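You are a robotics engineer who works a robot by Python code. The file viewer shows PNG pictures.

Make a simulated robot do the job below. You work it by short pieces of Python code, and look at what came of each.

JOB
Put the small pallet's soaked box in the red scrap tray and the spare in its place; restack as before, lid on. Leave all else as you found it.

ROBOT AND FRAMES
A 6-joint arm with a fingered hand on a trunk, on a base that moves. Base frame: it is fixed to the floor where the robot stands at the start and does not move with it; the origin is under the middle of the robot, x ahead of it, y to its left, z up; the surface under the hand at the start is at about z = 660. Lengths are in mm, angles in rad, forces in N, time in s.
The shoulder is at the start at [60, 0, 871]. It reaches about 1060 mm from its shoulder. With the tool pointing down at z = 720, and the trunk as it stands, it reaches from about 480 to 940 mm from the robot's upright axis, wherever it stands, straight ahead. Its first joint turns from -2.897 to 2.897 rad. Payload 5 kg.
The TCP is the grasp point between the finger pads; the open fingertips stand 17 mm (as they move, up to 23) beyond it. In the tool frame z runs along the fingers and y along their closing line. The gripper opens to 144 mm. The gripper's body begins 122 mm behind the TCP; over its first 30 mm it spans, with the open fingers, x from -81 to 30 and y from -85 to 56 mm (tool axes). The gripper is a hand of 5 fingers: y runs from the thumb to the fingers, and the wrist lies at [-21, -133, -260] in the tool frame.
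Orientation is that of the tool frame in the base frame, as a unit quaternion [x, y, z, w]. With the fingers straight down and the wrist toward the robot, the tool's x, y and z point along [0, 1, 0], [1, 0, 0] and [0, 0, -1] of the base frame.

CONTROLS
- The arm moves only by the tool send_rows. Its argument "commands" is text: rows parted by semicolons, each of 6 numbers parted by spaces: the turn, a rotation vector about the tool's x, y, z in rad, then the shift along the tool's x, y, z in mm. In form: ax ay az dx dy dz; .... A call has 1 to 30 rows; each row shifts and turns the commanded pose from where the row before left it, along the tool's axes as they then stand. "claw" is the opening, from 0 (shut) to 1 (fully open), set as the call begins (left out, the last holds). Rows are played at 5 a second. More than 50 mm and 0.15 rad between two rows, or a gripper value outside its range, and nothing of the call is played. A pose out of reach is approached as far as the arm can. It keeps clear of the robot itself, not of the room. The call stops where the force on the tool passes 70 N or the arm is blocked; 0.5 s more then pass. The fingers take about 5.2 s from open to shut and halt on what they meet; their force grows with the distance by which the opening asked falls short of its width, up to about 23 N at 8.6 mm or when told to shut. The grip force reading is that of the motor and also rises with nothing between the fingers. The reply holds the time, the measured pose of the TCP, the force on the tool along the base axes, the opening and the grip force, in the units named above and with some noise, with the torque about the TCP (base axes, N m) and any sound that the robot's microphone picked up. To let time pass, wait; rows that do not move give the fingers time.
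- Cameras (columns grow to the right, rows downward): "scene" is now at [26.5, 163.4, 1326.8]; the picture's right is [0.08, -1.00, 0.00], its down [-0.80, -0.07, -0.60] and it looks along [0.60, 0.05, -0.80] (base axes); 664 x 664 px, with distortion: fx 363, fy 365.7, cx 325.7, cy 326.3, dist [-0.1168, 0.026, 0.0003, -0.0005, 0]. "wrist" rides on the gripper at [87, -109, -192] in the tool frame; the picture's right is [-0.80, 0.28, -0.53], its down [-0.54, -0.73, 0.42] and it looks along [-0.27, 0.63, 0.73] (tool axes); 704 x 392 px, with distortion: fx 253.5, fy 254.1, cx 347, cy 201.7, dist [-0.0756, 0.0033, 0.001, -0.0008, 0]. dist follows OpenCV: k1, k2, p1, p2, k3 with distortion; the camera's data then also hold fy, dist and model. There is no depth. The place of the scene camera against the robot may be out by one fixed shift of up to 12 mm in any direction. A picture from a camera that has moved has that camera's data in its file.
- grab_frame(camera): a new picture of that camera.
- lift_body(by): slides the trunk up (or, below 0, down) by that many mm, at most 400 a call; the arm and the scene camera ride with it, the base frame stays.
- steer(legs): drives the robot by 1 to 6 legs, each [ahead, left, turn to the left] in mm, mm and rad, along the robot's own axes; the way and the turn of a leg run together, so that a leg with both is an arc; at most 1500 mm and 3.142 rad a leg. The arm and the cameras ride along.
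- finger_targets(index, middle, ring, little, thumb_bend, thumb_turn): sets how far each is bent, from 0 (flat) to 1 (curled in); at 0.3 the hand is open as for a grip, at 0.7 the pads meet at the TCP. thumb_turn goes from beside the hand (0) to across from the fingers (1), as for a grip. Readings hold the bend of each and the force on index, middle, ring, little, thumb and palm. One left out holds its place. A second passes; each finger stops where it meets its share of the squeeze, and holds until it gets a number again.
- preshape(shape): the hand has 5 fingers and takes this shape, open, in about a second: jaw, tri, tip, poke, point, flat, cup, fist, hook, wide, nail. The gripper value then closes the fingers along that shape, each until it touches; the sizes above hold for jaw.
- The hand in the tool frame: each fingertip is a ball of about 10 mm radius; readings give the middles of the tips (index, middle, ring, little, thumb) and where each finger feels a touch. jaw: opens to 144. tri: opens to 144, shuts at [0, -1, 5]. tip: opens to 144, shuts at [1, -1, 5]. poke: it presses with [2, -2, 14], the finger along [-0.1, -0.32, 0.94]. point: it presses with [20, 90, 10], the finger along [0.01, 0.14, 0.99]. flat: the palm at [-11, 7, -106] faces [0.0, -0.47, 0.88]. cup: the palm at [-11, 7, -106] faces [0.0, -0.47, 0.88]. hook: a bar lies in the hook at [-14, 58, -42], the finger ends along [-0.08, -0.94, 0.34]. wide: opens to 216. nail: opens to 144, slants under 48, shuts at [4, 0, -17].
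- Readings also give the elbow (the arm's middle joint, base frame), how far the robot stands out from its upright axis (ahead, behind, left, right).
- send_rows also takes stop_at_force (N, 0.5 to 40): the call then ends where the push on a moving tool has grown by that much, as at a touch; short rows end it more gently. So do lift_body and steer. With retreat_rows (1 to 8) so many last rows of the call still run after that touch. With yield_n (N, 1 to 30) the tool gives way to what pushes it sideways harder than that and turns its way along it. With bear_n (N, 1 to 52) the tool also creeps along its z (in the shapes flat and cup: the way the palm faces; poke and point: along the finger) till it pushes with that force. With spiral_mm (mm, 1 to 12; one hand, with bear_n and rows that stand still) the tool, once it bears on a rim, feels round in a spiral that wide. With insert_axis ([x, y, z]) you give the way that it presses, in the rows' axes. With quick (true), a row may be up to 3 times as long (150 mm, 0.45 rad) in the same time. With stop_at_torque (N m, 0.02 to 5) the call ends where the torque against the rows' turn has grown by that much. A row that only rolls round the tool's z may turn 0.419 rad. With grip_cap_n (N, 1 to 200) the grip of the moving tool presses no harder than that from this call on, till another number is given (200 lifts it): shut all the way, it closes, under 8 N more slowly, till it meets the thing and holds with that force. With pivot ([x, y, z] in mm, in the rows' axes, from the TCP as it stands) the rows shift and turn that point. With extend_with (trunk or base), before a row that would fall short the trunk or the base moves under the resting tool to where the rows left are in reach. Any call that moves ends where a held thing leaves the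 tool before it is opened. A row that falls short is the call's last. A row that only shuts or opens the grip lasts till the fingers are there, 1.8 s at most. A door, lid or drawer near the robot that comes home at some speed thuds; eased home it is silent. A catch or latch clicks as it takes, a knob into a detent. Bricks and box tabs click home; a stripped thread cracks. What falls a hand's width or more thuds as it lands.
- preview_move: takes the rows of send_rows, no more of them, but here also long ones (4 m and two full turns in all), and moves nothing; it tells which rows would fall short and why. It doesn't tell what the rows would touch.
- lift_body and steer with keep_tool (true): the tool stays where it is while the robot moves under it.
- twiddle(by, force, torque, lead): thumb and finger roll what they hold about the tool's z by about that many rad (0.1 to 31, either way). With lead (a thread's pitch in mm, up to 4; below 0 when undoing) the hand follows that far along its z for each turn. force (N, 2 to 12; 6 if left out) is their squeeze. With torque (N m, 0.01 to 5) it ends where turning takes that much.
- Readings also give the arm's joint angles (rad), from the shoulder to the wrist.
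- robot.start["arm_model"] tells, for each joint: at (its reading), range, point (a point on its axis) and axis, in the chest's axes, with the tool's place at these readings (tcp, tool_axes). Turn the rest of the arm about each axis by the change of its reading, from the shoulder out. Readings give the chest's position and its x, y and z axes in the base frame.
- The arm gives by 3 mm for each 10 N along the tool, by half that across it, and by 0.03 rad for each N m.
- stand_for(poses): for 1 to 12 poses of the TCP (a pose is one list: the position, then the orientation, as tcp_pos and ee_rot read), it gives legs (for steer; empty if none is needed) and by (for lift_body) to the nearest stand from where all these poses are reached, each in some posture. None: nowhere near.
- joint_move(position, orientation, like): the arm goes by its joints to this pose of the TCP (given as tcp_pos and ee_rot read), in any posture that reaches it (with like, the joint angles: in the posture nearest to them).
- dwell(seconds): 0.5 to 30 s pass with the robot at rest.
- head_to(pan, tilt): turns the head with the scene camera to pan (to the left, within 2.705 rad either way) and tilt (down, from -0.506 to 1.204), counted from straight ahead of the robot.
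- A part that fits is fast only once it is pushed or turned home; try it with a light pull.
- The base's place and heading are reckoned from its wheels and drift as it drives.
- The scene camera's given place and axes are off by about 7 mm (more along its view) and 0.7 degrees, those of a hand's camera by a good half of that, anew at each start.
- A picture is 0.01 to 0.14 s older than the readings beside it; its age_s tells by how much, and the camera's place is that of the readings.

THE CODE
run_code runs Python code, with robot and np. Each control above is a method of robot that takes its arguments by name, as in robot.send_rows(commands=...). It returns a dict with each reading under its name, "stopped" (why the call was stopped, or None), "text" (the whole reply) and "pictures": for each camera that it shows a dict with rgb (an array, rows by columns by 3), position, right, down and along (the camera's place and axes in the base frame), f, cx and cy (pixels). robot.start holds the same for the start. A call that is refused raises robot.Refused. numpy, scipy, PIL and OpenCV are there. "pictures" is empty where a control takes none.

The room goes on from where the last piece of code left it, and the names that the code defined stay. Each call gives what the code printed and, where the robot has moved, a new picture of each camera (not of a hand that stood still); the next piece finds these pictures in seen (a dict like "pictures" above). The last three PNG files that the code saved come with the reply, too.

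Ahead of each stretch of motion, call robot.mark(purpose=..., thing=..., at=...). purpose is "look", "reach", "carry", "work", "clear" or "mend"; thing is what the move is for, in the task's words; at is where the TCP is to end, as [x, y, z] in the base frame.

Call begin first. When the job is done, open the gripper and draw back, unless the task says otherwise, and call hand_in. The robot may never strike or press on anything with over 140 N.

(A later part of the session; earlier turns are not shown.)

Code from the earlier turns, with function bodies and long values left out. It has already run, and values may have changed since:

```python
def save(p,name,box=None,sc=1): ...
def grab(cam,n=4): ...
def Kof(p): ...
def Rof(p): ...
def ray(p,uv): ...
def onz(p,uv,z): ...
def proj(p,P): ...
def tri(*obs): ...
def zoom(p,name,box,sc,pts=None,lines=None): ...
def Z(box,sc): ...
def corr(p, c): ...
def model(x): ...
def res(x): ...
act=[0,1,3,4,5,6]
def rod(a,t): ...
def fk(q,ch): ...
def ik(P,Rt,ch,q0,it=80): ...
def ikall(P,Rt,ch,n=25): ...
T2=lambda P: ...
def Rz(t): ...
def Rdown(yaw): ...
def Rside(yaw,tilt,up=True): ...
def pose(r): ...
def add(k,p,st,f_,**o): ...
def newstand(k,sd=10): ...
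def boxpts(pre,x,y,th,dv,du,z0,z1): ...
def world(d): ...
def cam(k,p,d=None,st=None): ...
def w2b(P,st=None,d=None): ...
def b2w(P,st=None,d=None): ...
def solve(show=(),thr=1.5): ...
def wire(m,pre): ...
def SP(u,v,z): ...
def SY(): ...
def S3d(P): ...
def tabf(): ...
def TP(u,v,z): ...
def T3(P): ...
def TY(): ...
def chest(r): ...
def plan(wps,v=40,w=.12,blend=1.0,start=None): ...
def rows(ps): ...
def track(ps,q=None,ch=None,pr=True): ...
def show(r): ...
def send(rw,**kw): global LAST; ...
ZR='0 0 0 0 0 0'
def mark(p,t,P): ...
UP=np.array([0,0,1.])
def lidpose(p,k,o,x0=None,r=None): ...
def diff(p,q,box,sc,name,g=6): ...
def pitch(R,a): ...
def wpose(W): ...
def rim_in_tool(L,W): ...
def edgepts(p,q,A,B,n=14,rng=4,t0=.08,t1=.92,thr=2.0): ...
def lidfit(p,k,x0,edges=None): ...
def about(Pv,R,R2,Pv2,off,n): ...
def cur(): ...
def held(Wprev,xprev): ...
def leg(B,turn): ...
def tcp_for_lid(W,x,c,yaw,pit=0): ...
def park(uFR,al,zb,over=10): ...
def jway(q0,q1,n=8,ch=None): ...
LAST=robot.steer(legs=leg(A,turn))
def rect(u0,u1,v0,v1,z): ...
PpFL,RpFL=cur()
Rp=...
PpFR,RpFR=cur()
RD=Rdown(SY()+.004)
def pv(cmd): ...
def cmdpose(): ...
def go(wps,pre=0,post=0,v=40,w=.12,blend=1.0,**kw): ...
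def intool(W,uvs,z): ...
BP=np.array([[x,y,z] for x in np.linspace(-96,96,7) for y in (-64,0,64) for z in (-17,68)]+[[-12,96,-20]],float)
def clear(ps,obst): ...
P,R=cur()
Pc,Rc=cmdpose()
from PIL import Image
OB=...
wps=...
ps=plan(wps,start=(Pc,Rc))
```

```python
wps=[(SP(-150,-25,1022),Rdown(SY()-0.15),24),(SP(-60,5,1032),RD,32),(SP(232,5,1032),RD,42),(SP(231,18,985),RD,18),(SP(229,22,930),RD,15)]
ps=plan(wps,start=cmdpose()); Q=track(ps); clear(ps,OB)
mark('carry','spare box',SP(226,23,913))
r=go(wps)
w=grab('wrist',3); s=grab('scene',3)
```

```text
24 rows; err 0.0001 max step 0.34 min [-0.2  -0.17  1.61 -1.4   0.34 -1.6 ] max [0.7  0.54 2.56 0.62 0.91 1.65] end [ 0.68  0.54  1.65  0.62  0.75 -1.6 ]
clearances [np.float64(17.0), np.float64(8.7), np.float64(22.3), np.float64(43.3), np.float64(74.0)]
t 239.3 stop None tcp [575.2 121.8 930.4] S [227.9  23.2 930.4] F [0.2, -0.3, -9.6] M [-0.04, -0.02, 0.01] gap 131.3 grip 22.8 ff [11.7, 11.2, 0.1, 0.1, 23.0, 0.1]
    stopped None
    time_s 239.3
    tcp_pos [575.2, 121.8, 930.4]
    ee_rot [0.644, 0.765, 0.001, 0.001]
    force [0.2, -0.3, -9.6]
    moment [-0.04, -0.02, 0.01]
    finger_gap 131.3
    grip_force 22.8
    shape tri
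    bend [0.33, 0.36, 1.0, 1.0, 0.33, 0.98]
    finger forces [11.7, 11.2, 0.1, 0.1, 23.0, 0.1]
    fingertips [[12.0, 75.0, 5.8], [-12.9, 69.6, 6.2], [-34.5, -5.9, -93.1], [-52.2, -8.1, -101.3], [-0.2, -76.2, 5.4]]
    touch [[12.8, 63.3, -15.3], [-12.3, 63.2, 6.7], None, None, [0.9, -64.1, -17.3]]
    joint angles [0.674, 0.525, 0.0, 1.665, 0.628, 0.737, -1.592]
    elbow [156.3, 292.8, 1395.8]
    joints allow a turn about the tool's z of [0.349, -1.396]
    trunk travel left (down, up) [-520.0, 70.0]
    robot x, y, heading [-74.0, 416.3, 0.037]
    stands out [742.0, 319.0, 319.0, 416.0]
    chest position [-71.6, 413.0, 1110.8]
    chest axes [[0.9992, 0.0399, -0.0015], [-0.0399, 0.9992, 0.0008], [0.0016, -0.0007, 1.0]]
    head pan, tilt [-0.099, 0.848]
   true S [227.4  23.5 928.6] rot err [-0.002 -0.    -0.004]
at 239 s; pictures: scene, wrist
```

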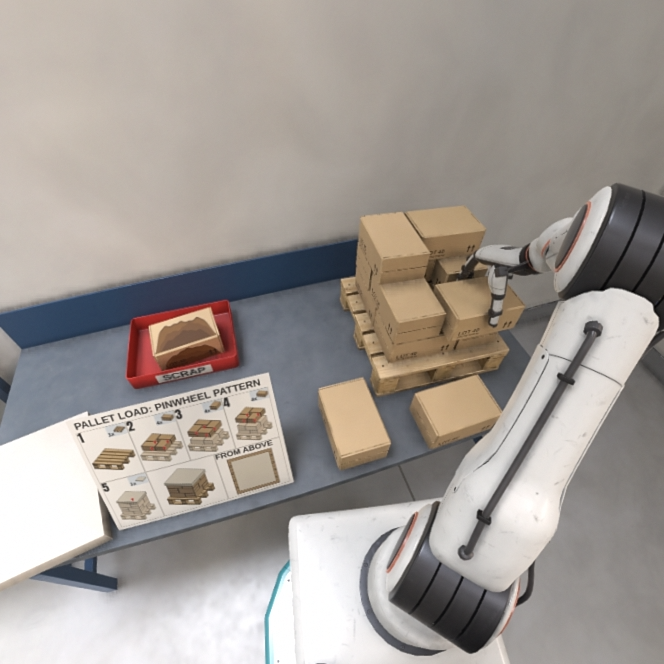

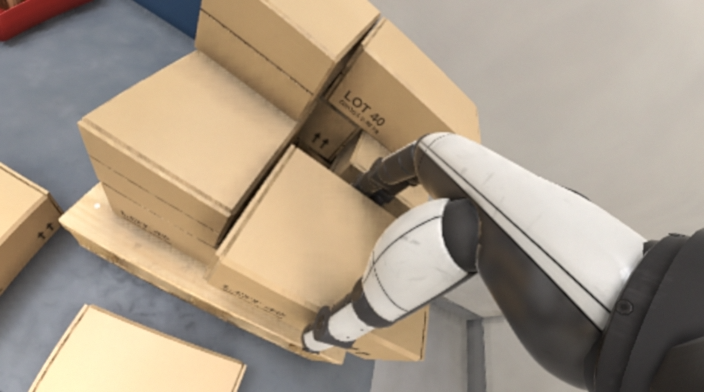

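```python
cw=cam('w',w); cs=cam('s',s)
P,R=cur(); S0=S3d(P); print(S0)
zt=S0[2]+16.3
L=rect(S0[0]-95.5,S0[0]+95.5,S0[1]-63.5,S0[1]+63.5,zt)+rect(-2,124,-3,188,930)+rect(194,320,128,319,930)
zoom(cw,'a.png',(60,20,460,392),3,lines=L)
zoom(cw,'b.png',(60,20,460,392),3)
zoom(cs,'c.png',(340,195,540,400),5,lines=L)
```

```text
[227.389  23.513 928.647]
at 239 s; pictures: a.png, b.png, c.png
```

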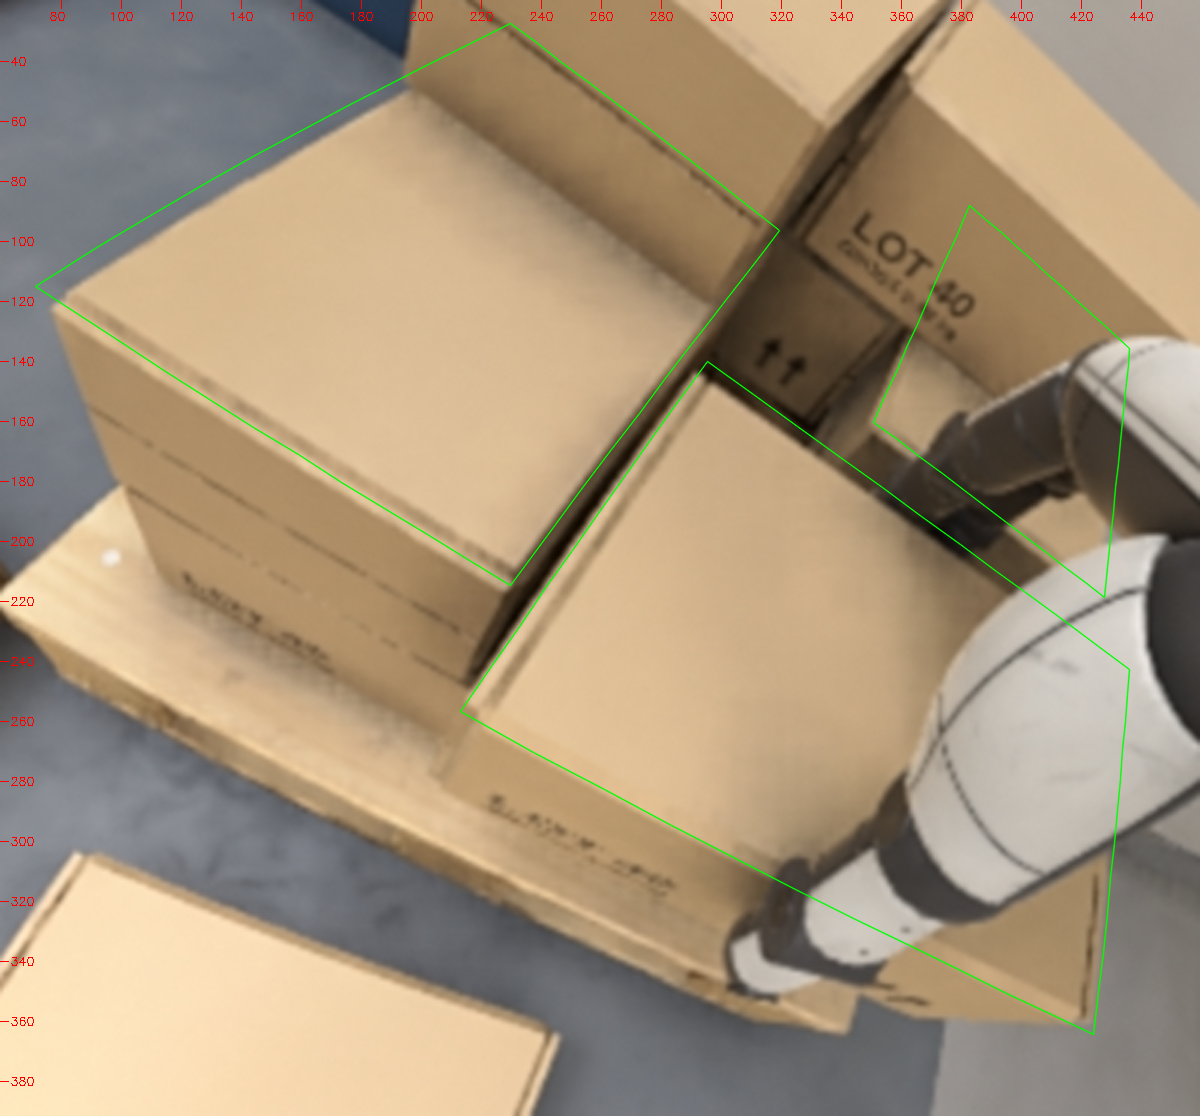

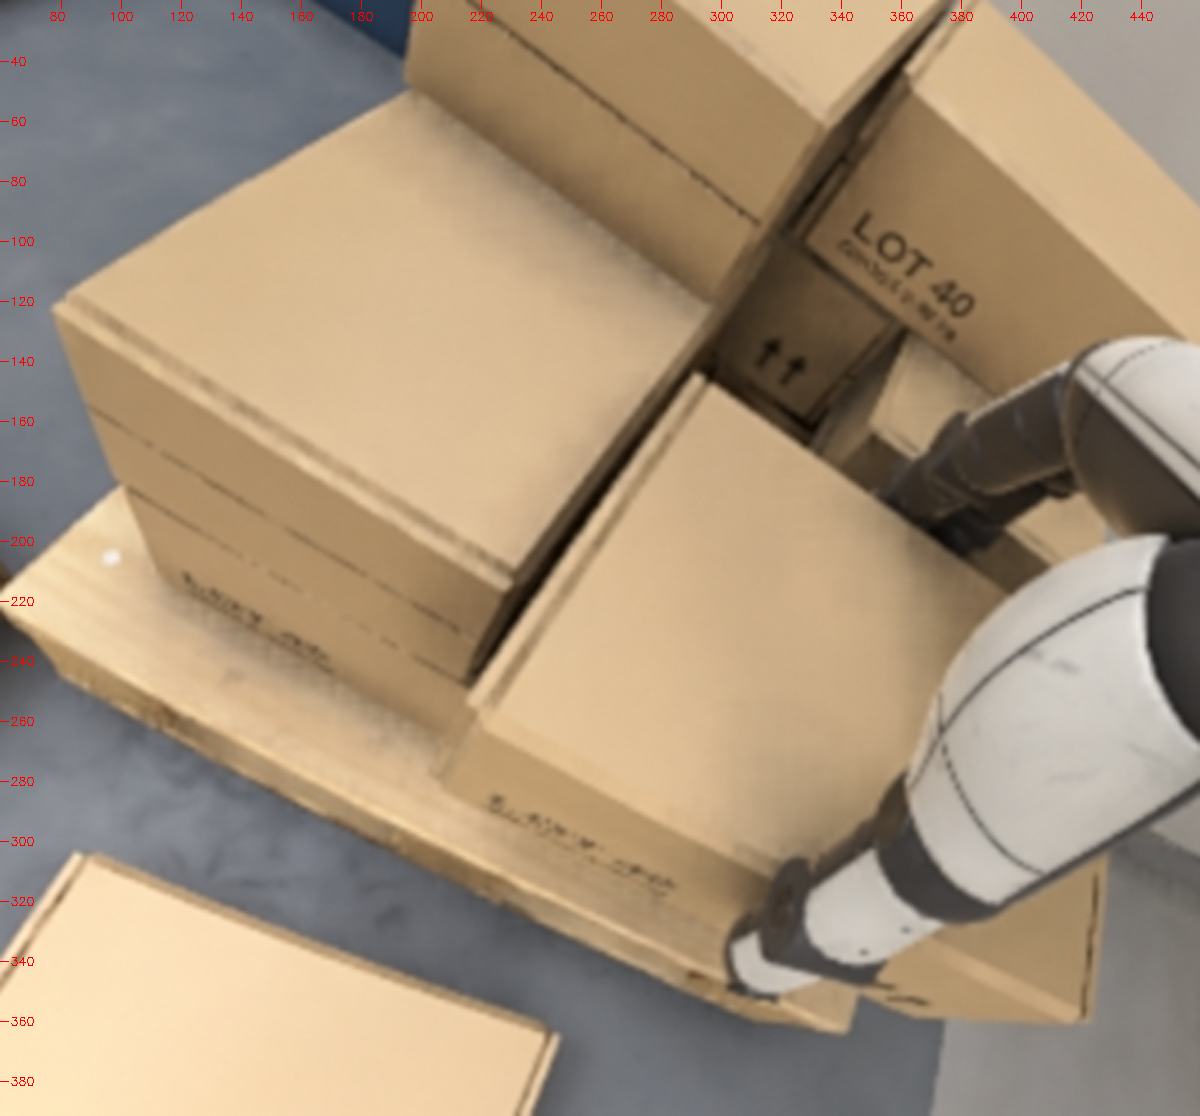

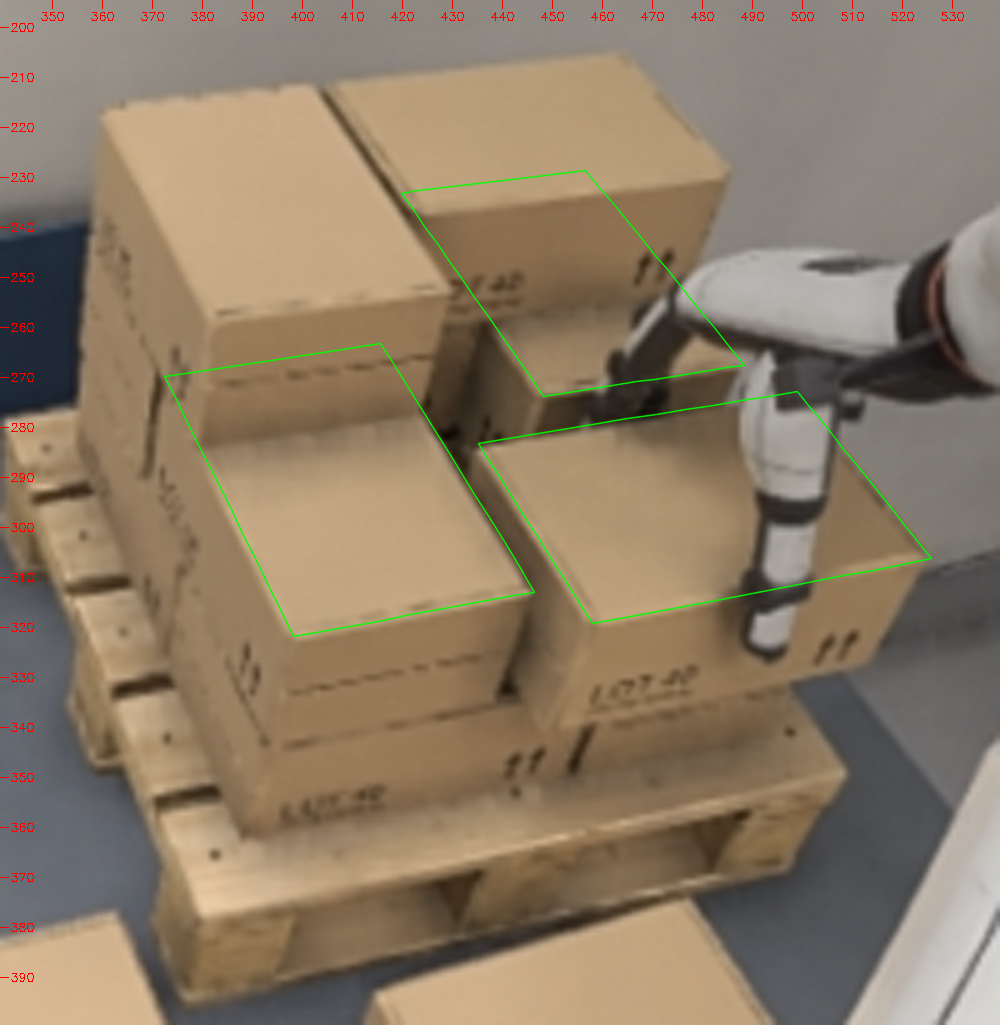

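```python
RD2=Rdown(SY()+0.005)
r=go([(SP(227.2,22,920),RD2,5),(SP(227.2,22,907),RD2,2.5)],blend=0,stop_at_force=7)
print(r['stopped'],r['force'])
```

```text
t 241.5 stop stopped in row 8: the force on the tool changed by as much as was asked; the commanded pose now lies on the row's line, as far along as the tool got tcp [574.3 121.8 914.2] S [227.8  22.4 914.2] F [-1.6, -0.5, -7.7] M [0.04, -0.1, 0.01] gap 131.2 grip 23.3 ff [11.8, 11.1, 0.0, 0.1, 23.8, 0.1]
    stopped stopped in row 8: the force on the tool changed by as much as was asked; the commanded pose now lies on the row's line, as far along as the tool got
    time_s 241.5
    tcp_pos [574.3, 121.8, 914.2]
    ee_rot [0.642, 0.767, 0.003, 0.002]
    force [-1.6, -0.5, -7.7]
    moment [0.04, -0.1, 0.01]
    finger_gap 131.2
    grip_force 23.3
    shape tri
    bend [0.33, 0.36, 1.0, 1.0, 0.33, 0.98]
    finger forces [11.8, 11.1, 0.0, 0.1, 23.8, 0.1]
    fingertips [[12.0, 75.0, 5.8], [-12.9, 69.6, 6.2], [-34.5, -5.9, -93.1], [-52.2, -8.1, -101.3], [-0.2, -76.2, 5.4]]
    touch [[12.2, 62.7, -15.5], [-13.2, 62.7, 6.2], None, None, [0.6, -63.9, -16.9]]
    joint angles [0.677, 0.548, 0.0, 1.676, 0.679, 0.721, -1.648]
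    elbow [161.4, 289.5, 1391.5]
    joints allow a turn about the tool's z of [0.349, -1.396]
    trunk travel left (down, up) [-520.0, 70.0]
    robot x, y, heading [-74.0, 416.2, 0.037]
    stands out [741.0, 319.0, 319.0, 416.0]
    chest position [-71.8, 412.9, 1110.7]
    chest axes [[0.9992, 0.0399, -0.0014], [-0.0399, 0.9992, 0.0009], [0.0014, -0.0008, 1.0]]
    head pan, tilt [-0.099, 0.848]
    stopped in row 8 the force on the tool changed by as much as was asked; the commanded pose now lies on the row's line, as far along as the tool got
   true S [227.3  23.3 913.9] rot err [ 0.003 -0.007  0.002]
stopped in row 8: the force on the tool changed by as much as was asked; the commanded pose now lies on the row's line, as far along as the tool got [-1.6, -0.5, -7.7]
at 241 s; pictures: scene, wrist
```

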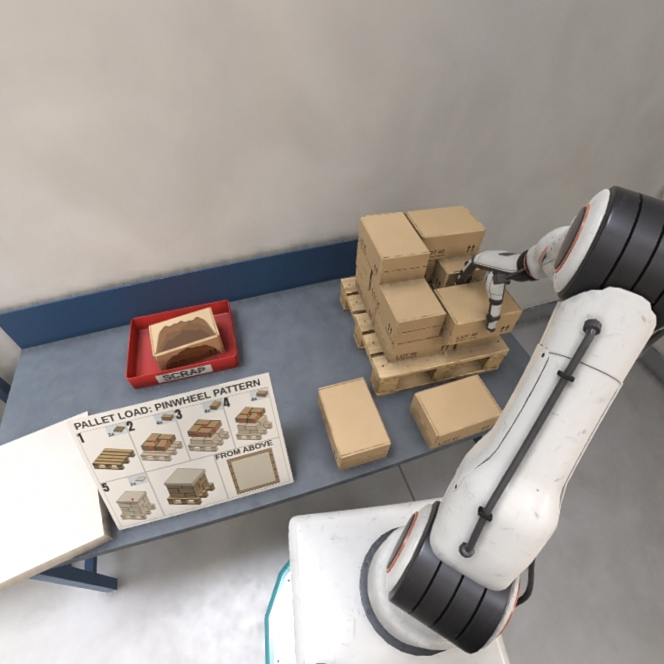

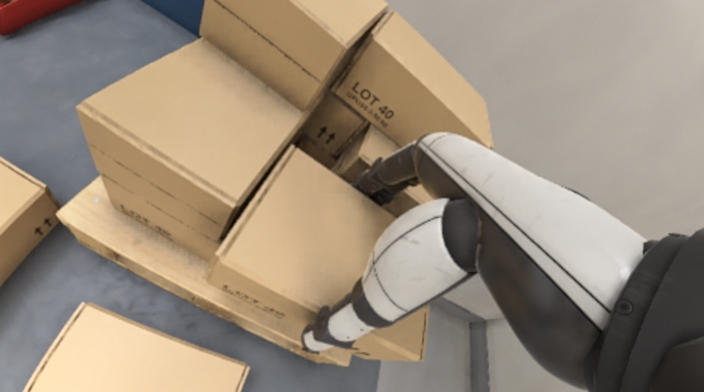

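```python
def show(r):
    print('t',r['time_s'],'stop',r['stopped'],'S',S3d(np.array(r['tcp_pos'])).round(1),'F',r['force'],'M',r.get('moment'),'gap',r['finger_gap'],'ff',r['finger forces'])
    print('   tips',[r['fingertips'][i] for i in (0,1,4)],'touch',r.get('touch'),'q',r['joint angles'])
    for l in r['text'].split('\n'):
        if any(k in l for k in ('sound','heard','out of reach','left the','thud','click')): print('   !!',l)
mark('reach','spare box',SP(161,23,914))
r=send(['0 0 0 0 0 0.7']+[ZR]*3,claw=1.0)
P,R=cur(); print(S3d(P))
w=grab('wrist',3); cw=cam('w',w)
L=rect(131.8,322.8,-40.2,86.8,930)+rect(-2,124,-3,188,930)+rect(194,320,128,319,930)
zoom(cw,'a.png',(160,60,480,392),3,lines=L)
```

```text
t 243.5 stop None S [226.3  22.8 913.5] F [0.9, 0.6, 2.2] M [0.03, -0.02, -0.04] gap 139.5 ff [3.6, 0.0, 0.1, 0.0, 2.3, 0.0]
   tips [[12.2, 80.4, 4.5], [-11.6, 82.2, 5.3], [-0.4, -84.8, 1.9]] touch [[13.7, 62.9, -16.1], None, None, None, [1.9, -66.2, -14.8]] q [0.675, 0.553, 0.0, 1.667, 0.661, 0.724, -1.627]
[226.178  24.018 912.781]
at 244 s; pictures: scene, wrist, a.png
```

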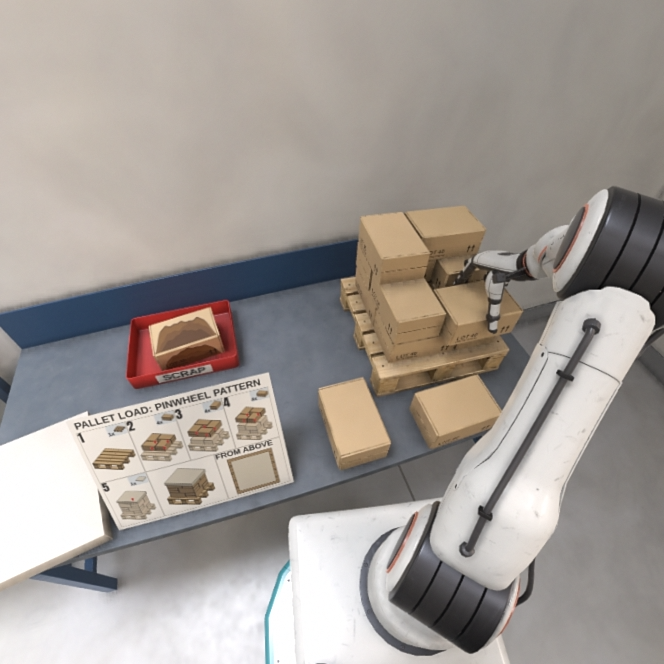

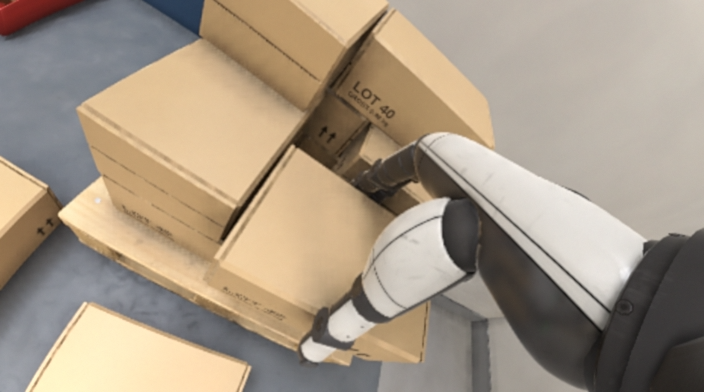

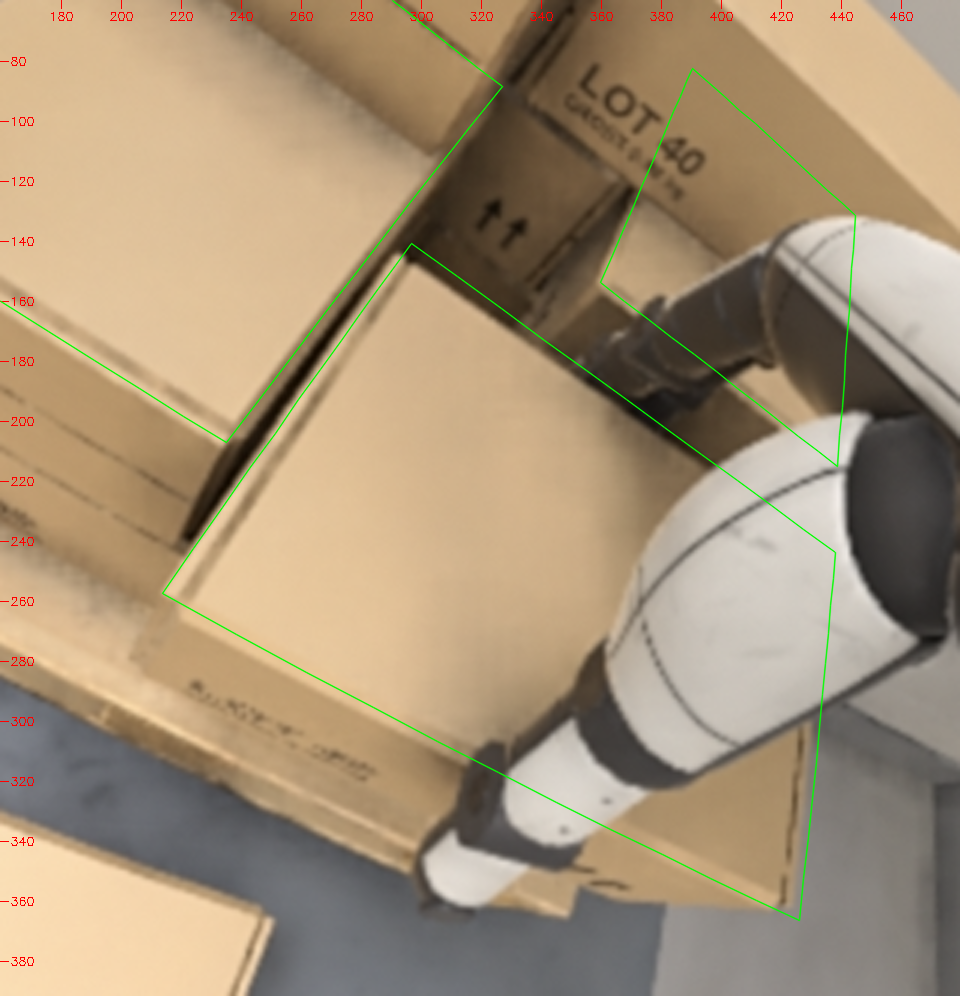

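```python
Pc,Rc=cmdpose(); Sc=S3d(Pc); print(Sc)
r=go([(SP(Sc[0],Sc[1],924),RD2,6),(SP(162.5,22.3,924),RD2,12),(SP(162.5,22.3,915.5),RD2,4)],blend=.4)
print(r['force'])
if not r['stopped'] and abs(r['force'][2])<6:
    r=send([ZR]*7,claw=0)
    P,R=cur(); print(S3d(P))
w=grab('wrist',3); cw=cam('w',w)
zoom(cw,'a.png',(160,20,560,392),3,lines=L)
```

```text
[227.265  22.016 912.195]
t 246.9 stop None S [163.2  23.8 916.1] F [-1.6, 0.8, 0.6] M [-0.01, 0.02, -0.04] gap 140.3 ff [0.0, 0.1, 0.1, 0.0, 1.4, 0.0]
   tips [[11.7, 81.5, 3.3], [-11.6, 82.2, 5.3], [-0.2, -83.2, 3.1]] touch [None, None, None, None, [1.7, -67.2, -14.3]] q [0.588, 0.447, 0.0, 1.829, 0.738, 0.621, -1.595]
   true S [161.7  24.  916.9] rot err [ 0.003  0.003 -0.   ]
[-1.6, 0.8, 0.6]
t 249.5 stop None S [163.5  23.8 916.2] F [0.0, 0.6, 0.8] M [-0.04, 0.14, -0.03] gap 126.2 ff [12.3, 12.7, 0.1, 0.1, 25.1, 0.0]
   tips [[12.5, 68.5, 6.0], [-12.1, 68.6, 6.3], [-0.4, -77.7, 4.1]] touch [[12.1, 61.9, 6.3], [-11.5, 61.9, 6.2], None, None, [2.6, -65.9, -13.5]] q [0.588, 0.447, 0.0, 1.827, 0.731, 0.623, -1.59]
[162.077  23.964 916.896]
at 250 s; pictures: scene, wrist, a.png
```

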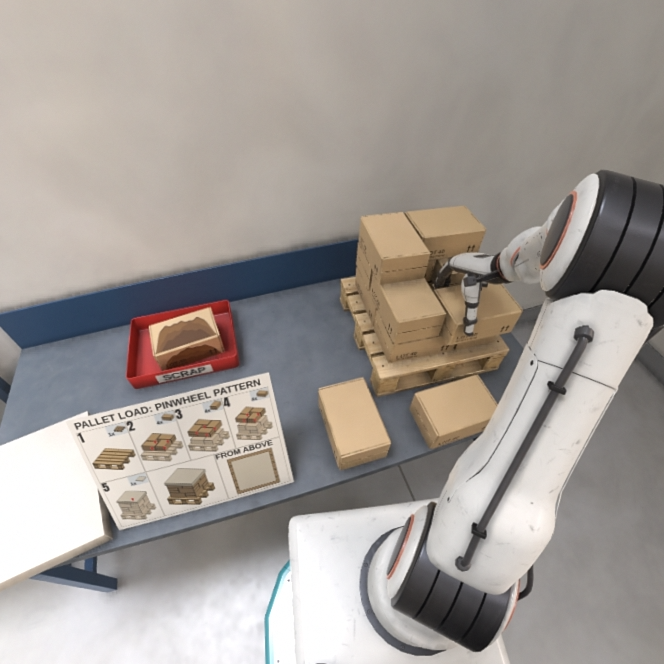

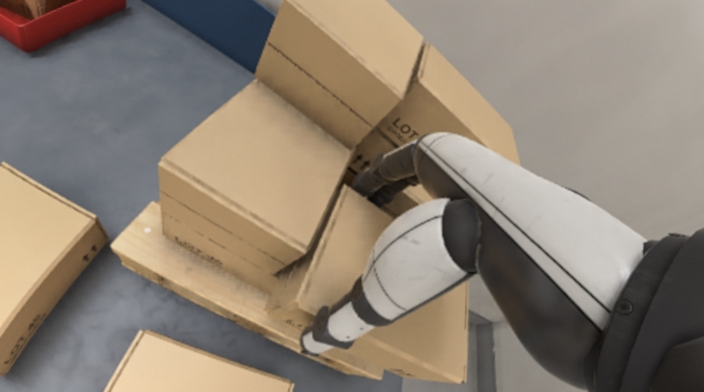

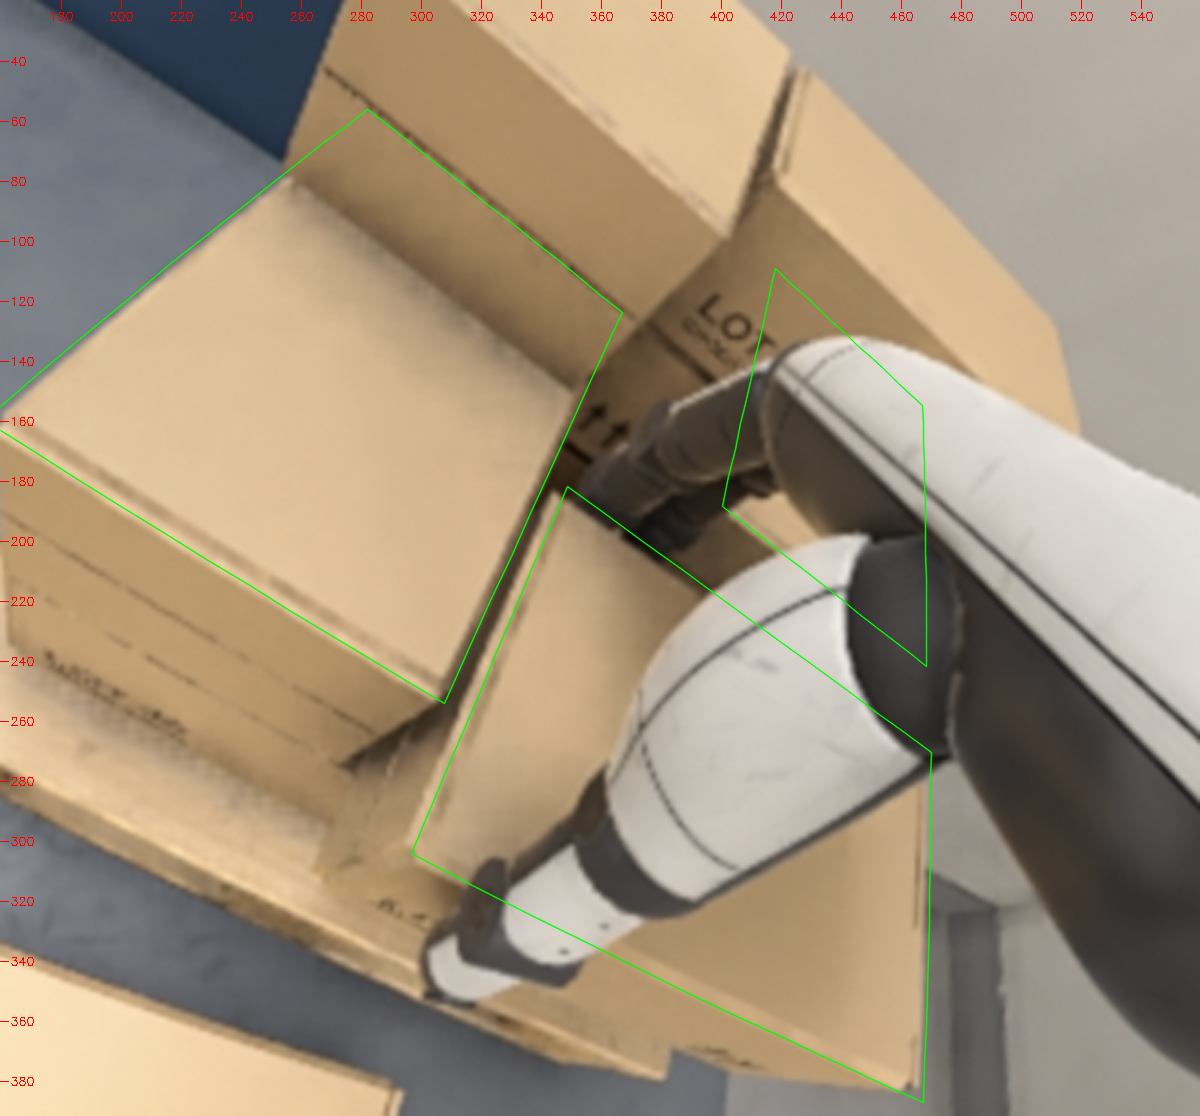

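```python
mark('work','spare box',SP(160,62,916))
r=go([(SP(160.3,61.8,915.8),Rdown(SY()+0.011),5)],blend=.5,stop_at_force=14)
w=grab('wrist',3); cw=cam('w',w); s=grab('scene',3); cs=cam('s',s)
L=rect(129,321,-2.5,124.5,930)+rect(-2,124,-3,188,930)+rect(194,320,128,319,930)
zoom(cw,'a.png',(100,60,500,392),3,lines=L); zoom(cw,'b.png',(100,60,500,392),3); zoom(cs,'c.png',(340,195,540,400),5)
```

```text
t 251.7 stop None S [161.8  60.  916.7] F [-4.9, -1.4, 1.4] M [-0.09, 0.08, -0.3] gap 125.1 ff [10.6, 11.0, 0.1, 0.0, 26.7, 0.0]
   tips [[11.7, 67.1, 5.0], [-12.7, 67.3, 6.9], [0.2, -79.8, 4.2]] touch [[11.9, 60.0, 6.0], [-13.8, 59.9, 6.1], None, None, [1.9, -67.3, -14.1]] q [0.539, 0.511, 0.0, 1.726, 0.674, 0.609, -1.471]
   true S [161.3  61.4 914.8] rot err [ 0.001  0.006 -0.015]
at 252 s; pictures: scene, wrist, a.png, b.png, c.png
```

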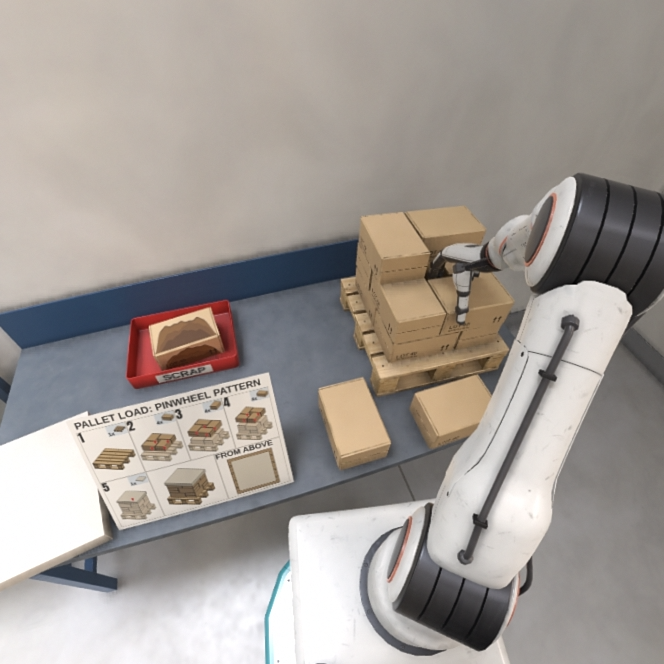

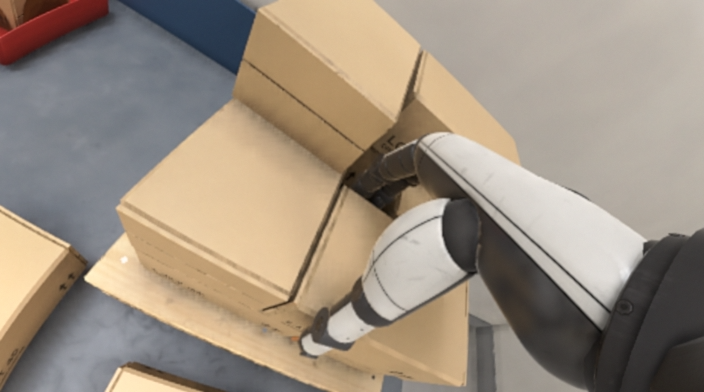

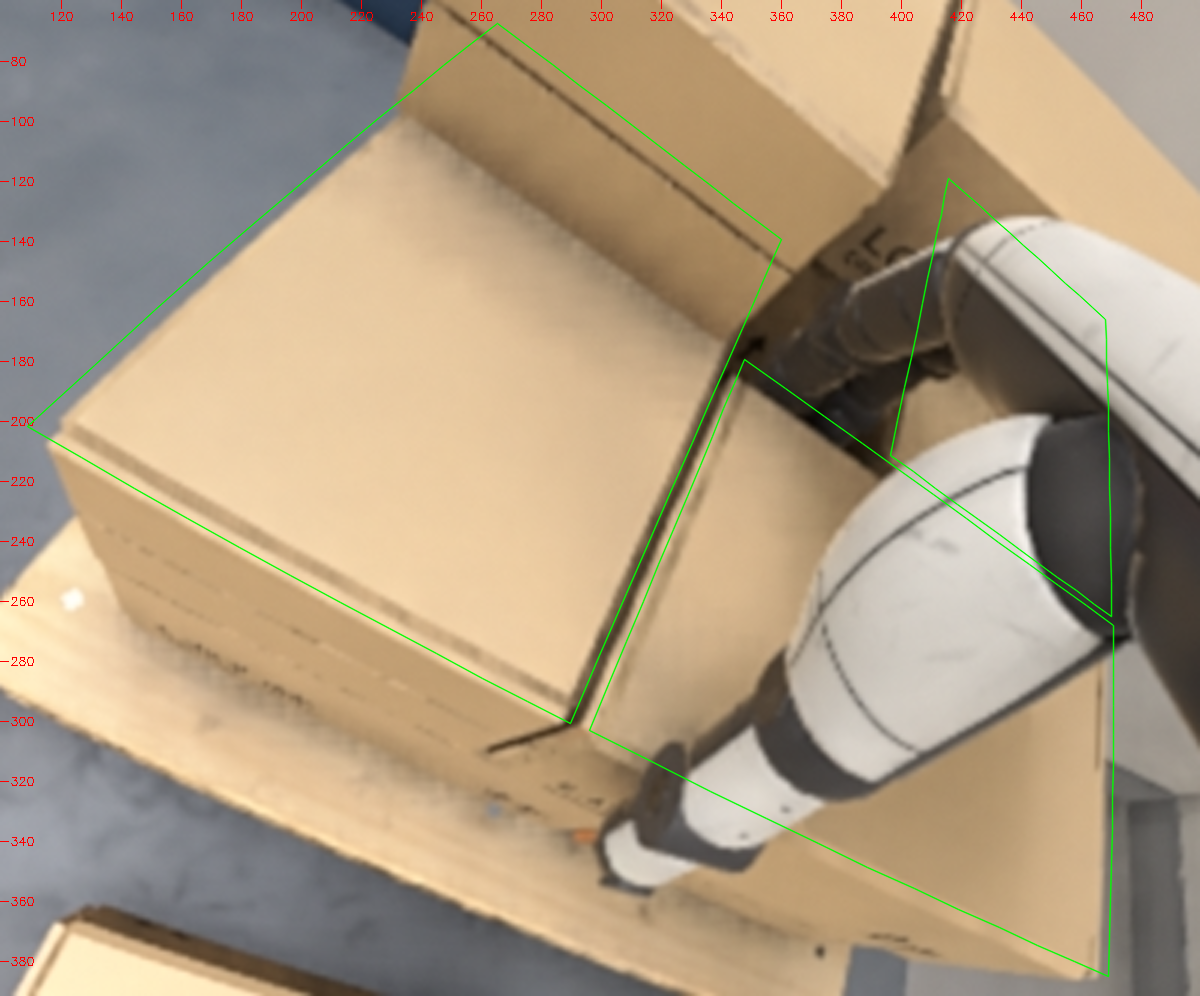

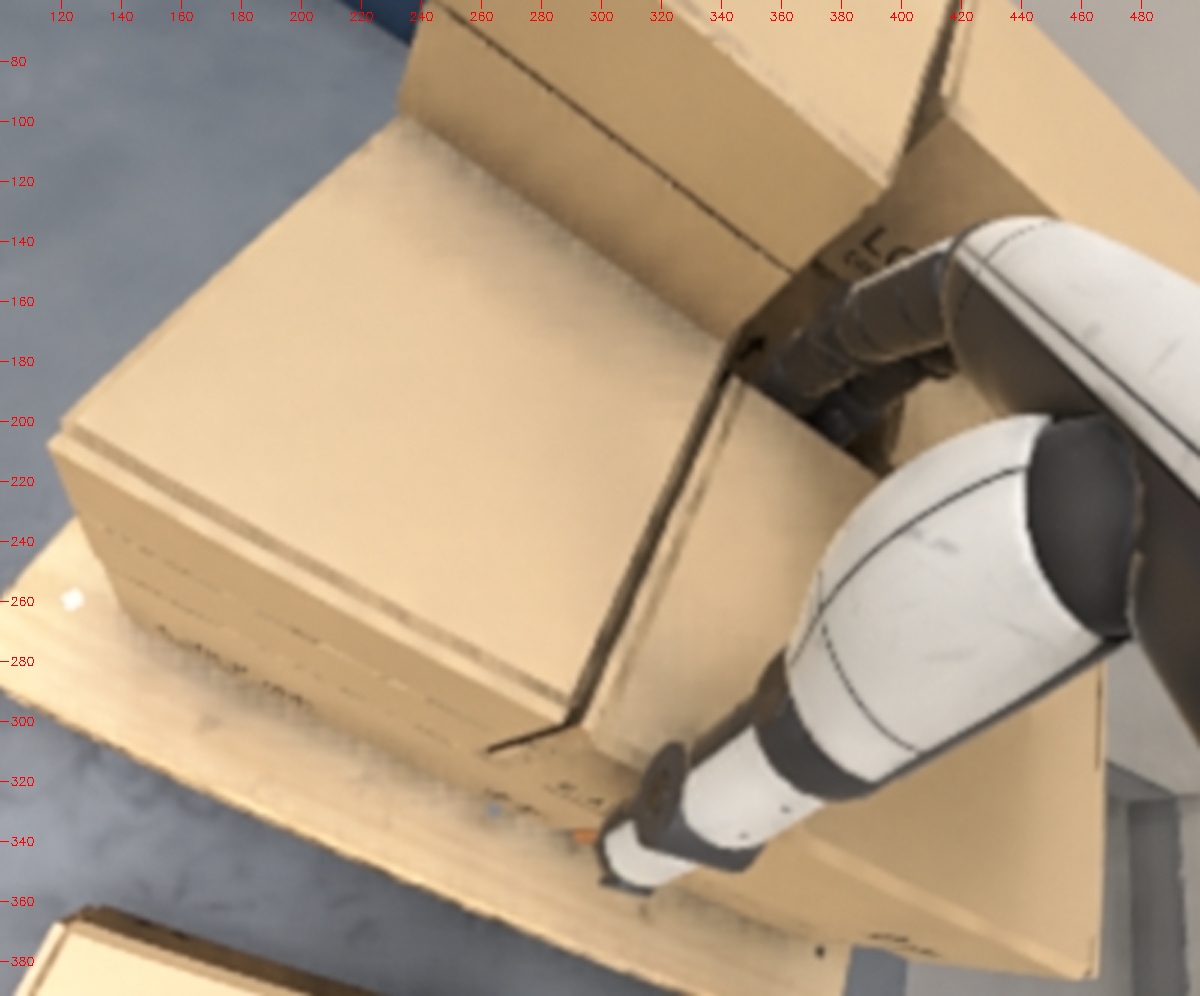

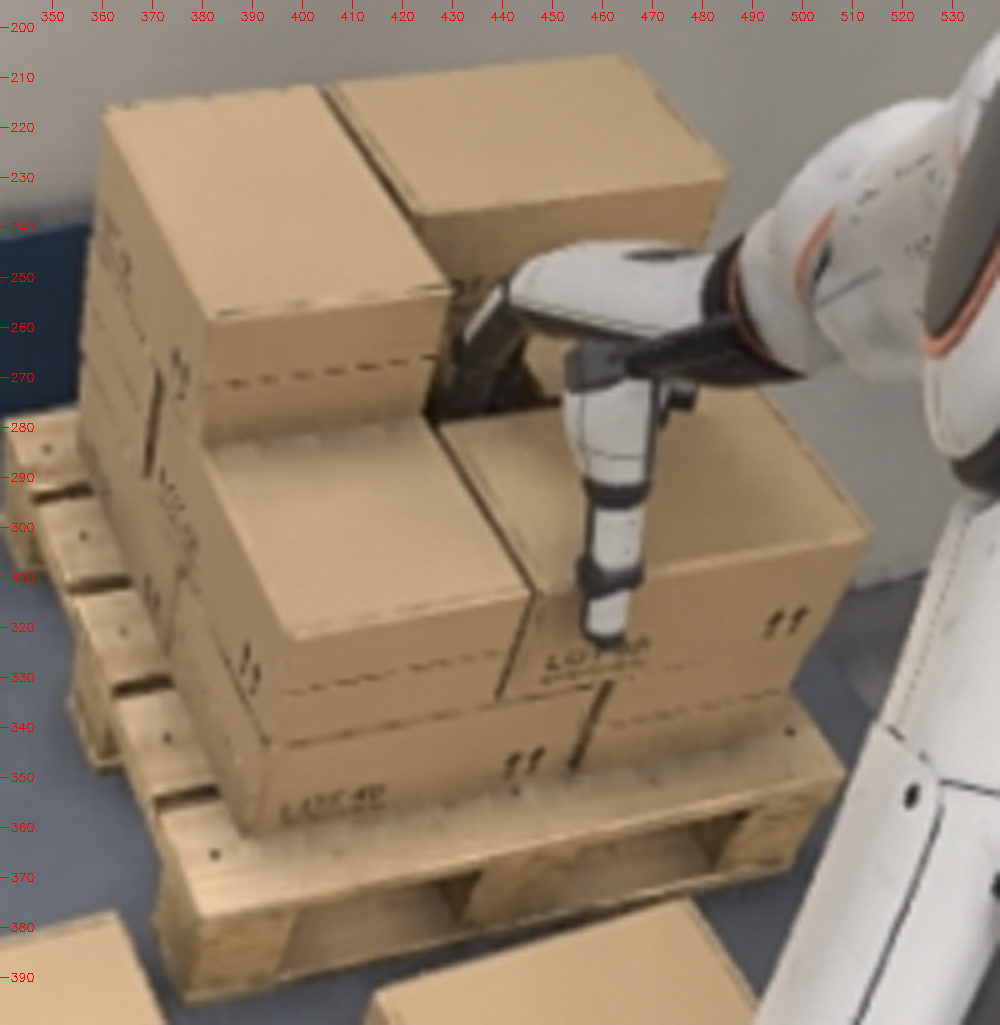

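```python
r=go([(SP(160.3,64.3,915.8),Rdown(SY()+0.016),1.5)],blend=0,stop_at_force=6)
mark('clear','spare box',SP(162,50,960))
r=send(['0 0 0 0 -1.5 -1.5','0 0 0 0 -0.7 -1.5',ZR,ZR],claw=1.0)
print(S3d(cur()[0]))
s=grab('scene',4); cs=cam('s',s)
print(S3d(PpFR) if 'PpFR' in globals() else None, Rp, RpFR)
def boxw(P,R,zt,h=84.7):
    c=[P+R[:,0]*a+R[:,1]*b for a,b in ((95.5,-63.5),(-95.5,-63.5),(-95.5,63.5),(95.5,63.5))]
    c=[np.array([p[0],p[1],zt]) for p in c]
    return [(c[i],c[(i+1)%4]) for i in range(4)]+[(p,p-h*UP) for p in c]
L=boxw(PpFR,Rp,744.7)+boxw(PpFL,RpFL,744.7)
zoom(cs,'a.png',(300,350,520,490),5,lines=L); zoom(cs,'b.png',(300,350,520,490),5); zoom(cs,'c.png',(340,195,540,400),5)
```

```text
t 252.5 stop None S [161.7  63.9 916. ] F [-4.9, -0.4, 0.0] M [-0.1, 0.03, -0.34] gap 125.2 ff [10.1, 11.0, 0.0, 0.1, 25.8, 0.0]
   tips [[11.7, 67.1, 5.0], [-12.7, 67.3, 6.9], [0.2, -80.0, 4.8]] touch [[11.3, 60.3, 6.3], [-13.6, 59.9, 6.1], None, None, [1.6, -67.3, -13.7]] q [0.536, 0.517, 0.0, 1.716, 0.667, 0.614, -1.473]
   true S [161.3  63.3 915.8] rot err [-0.     0.005 -0.011]
t 253.8 stop None S [161.  64. 919.] F [0.1, -0.6, 1.1] M [0.03, -0.01, 0.01] gap 135.8 ff [0.7, 0.1, 0.0, 0.0, 0.2, 0.0]
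   tips [[11.9, 77.9, 5.7], [-12.4, 80.8, 5.9], [-0.3, -83.2, 2.8]] touch [[13.0, 59.5, -10.8], None, None, None, None] q [0.538, 0.515, 0.0, 1.71, 0.665, 0.63, -1.487]
[160.031  65.524 918.264]
[-133.49  -119.009  735.507] [[ 0.977  0.214  0.001]
 [ 0.214 -0.977  0.002]
 [ 0.001 -0.001 -1.   ]] [[ 0.977  0.214  0.015]
 [ 0.215 -0.976 -0.026]
 [ 0.009  0.028 -1.   ]]
at 255 s; pictures: scene, wrist, a.png, b.png, c.png
```

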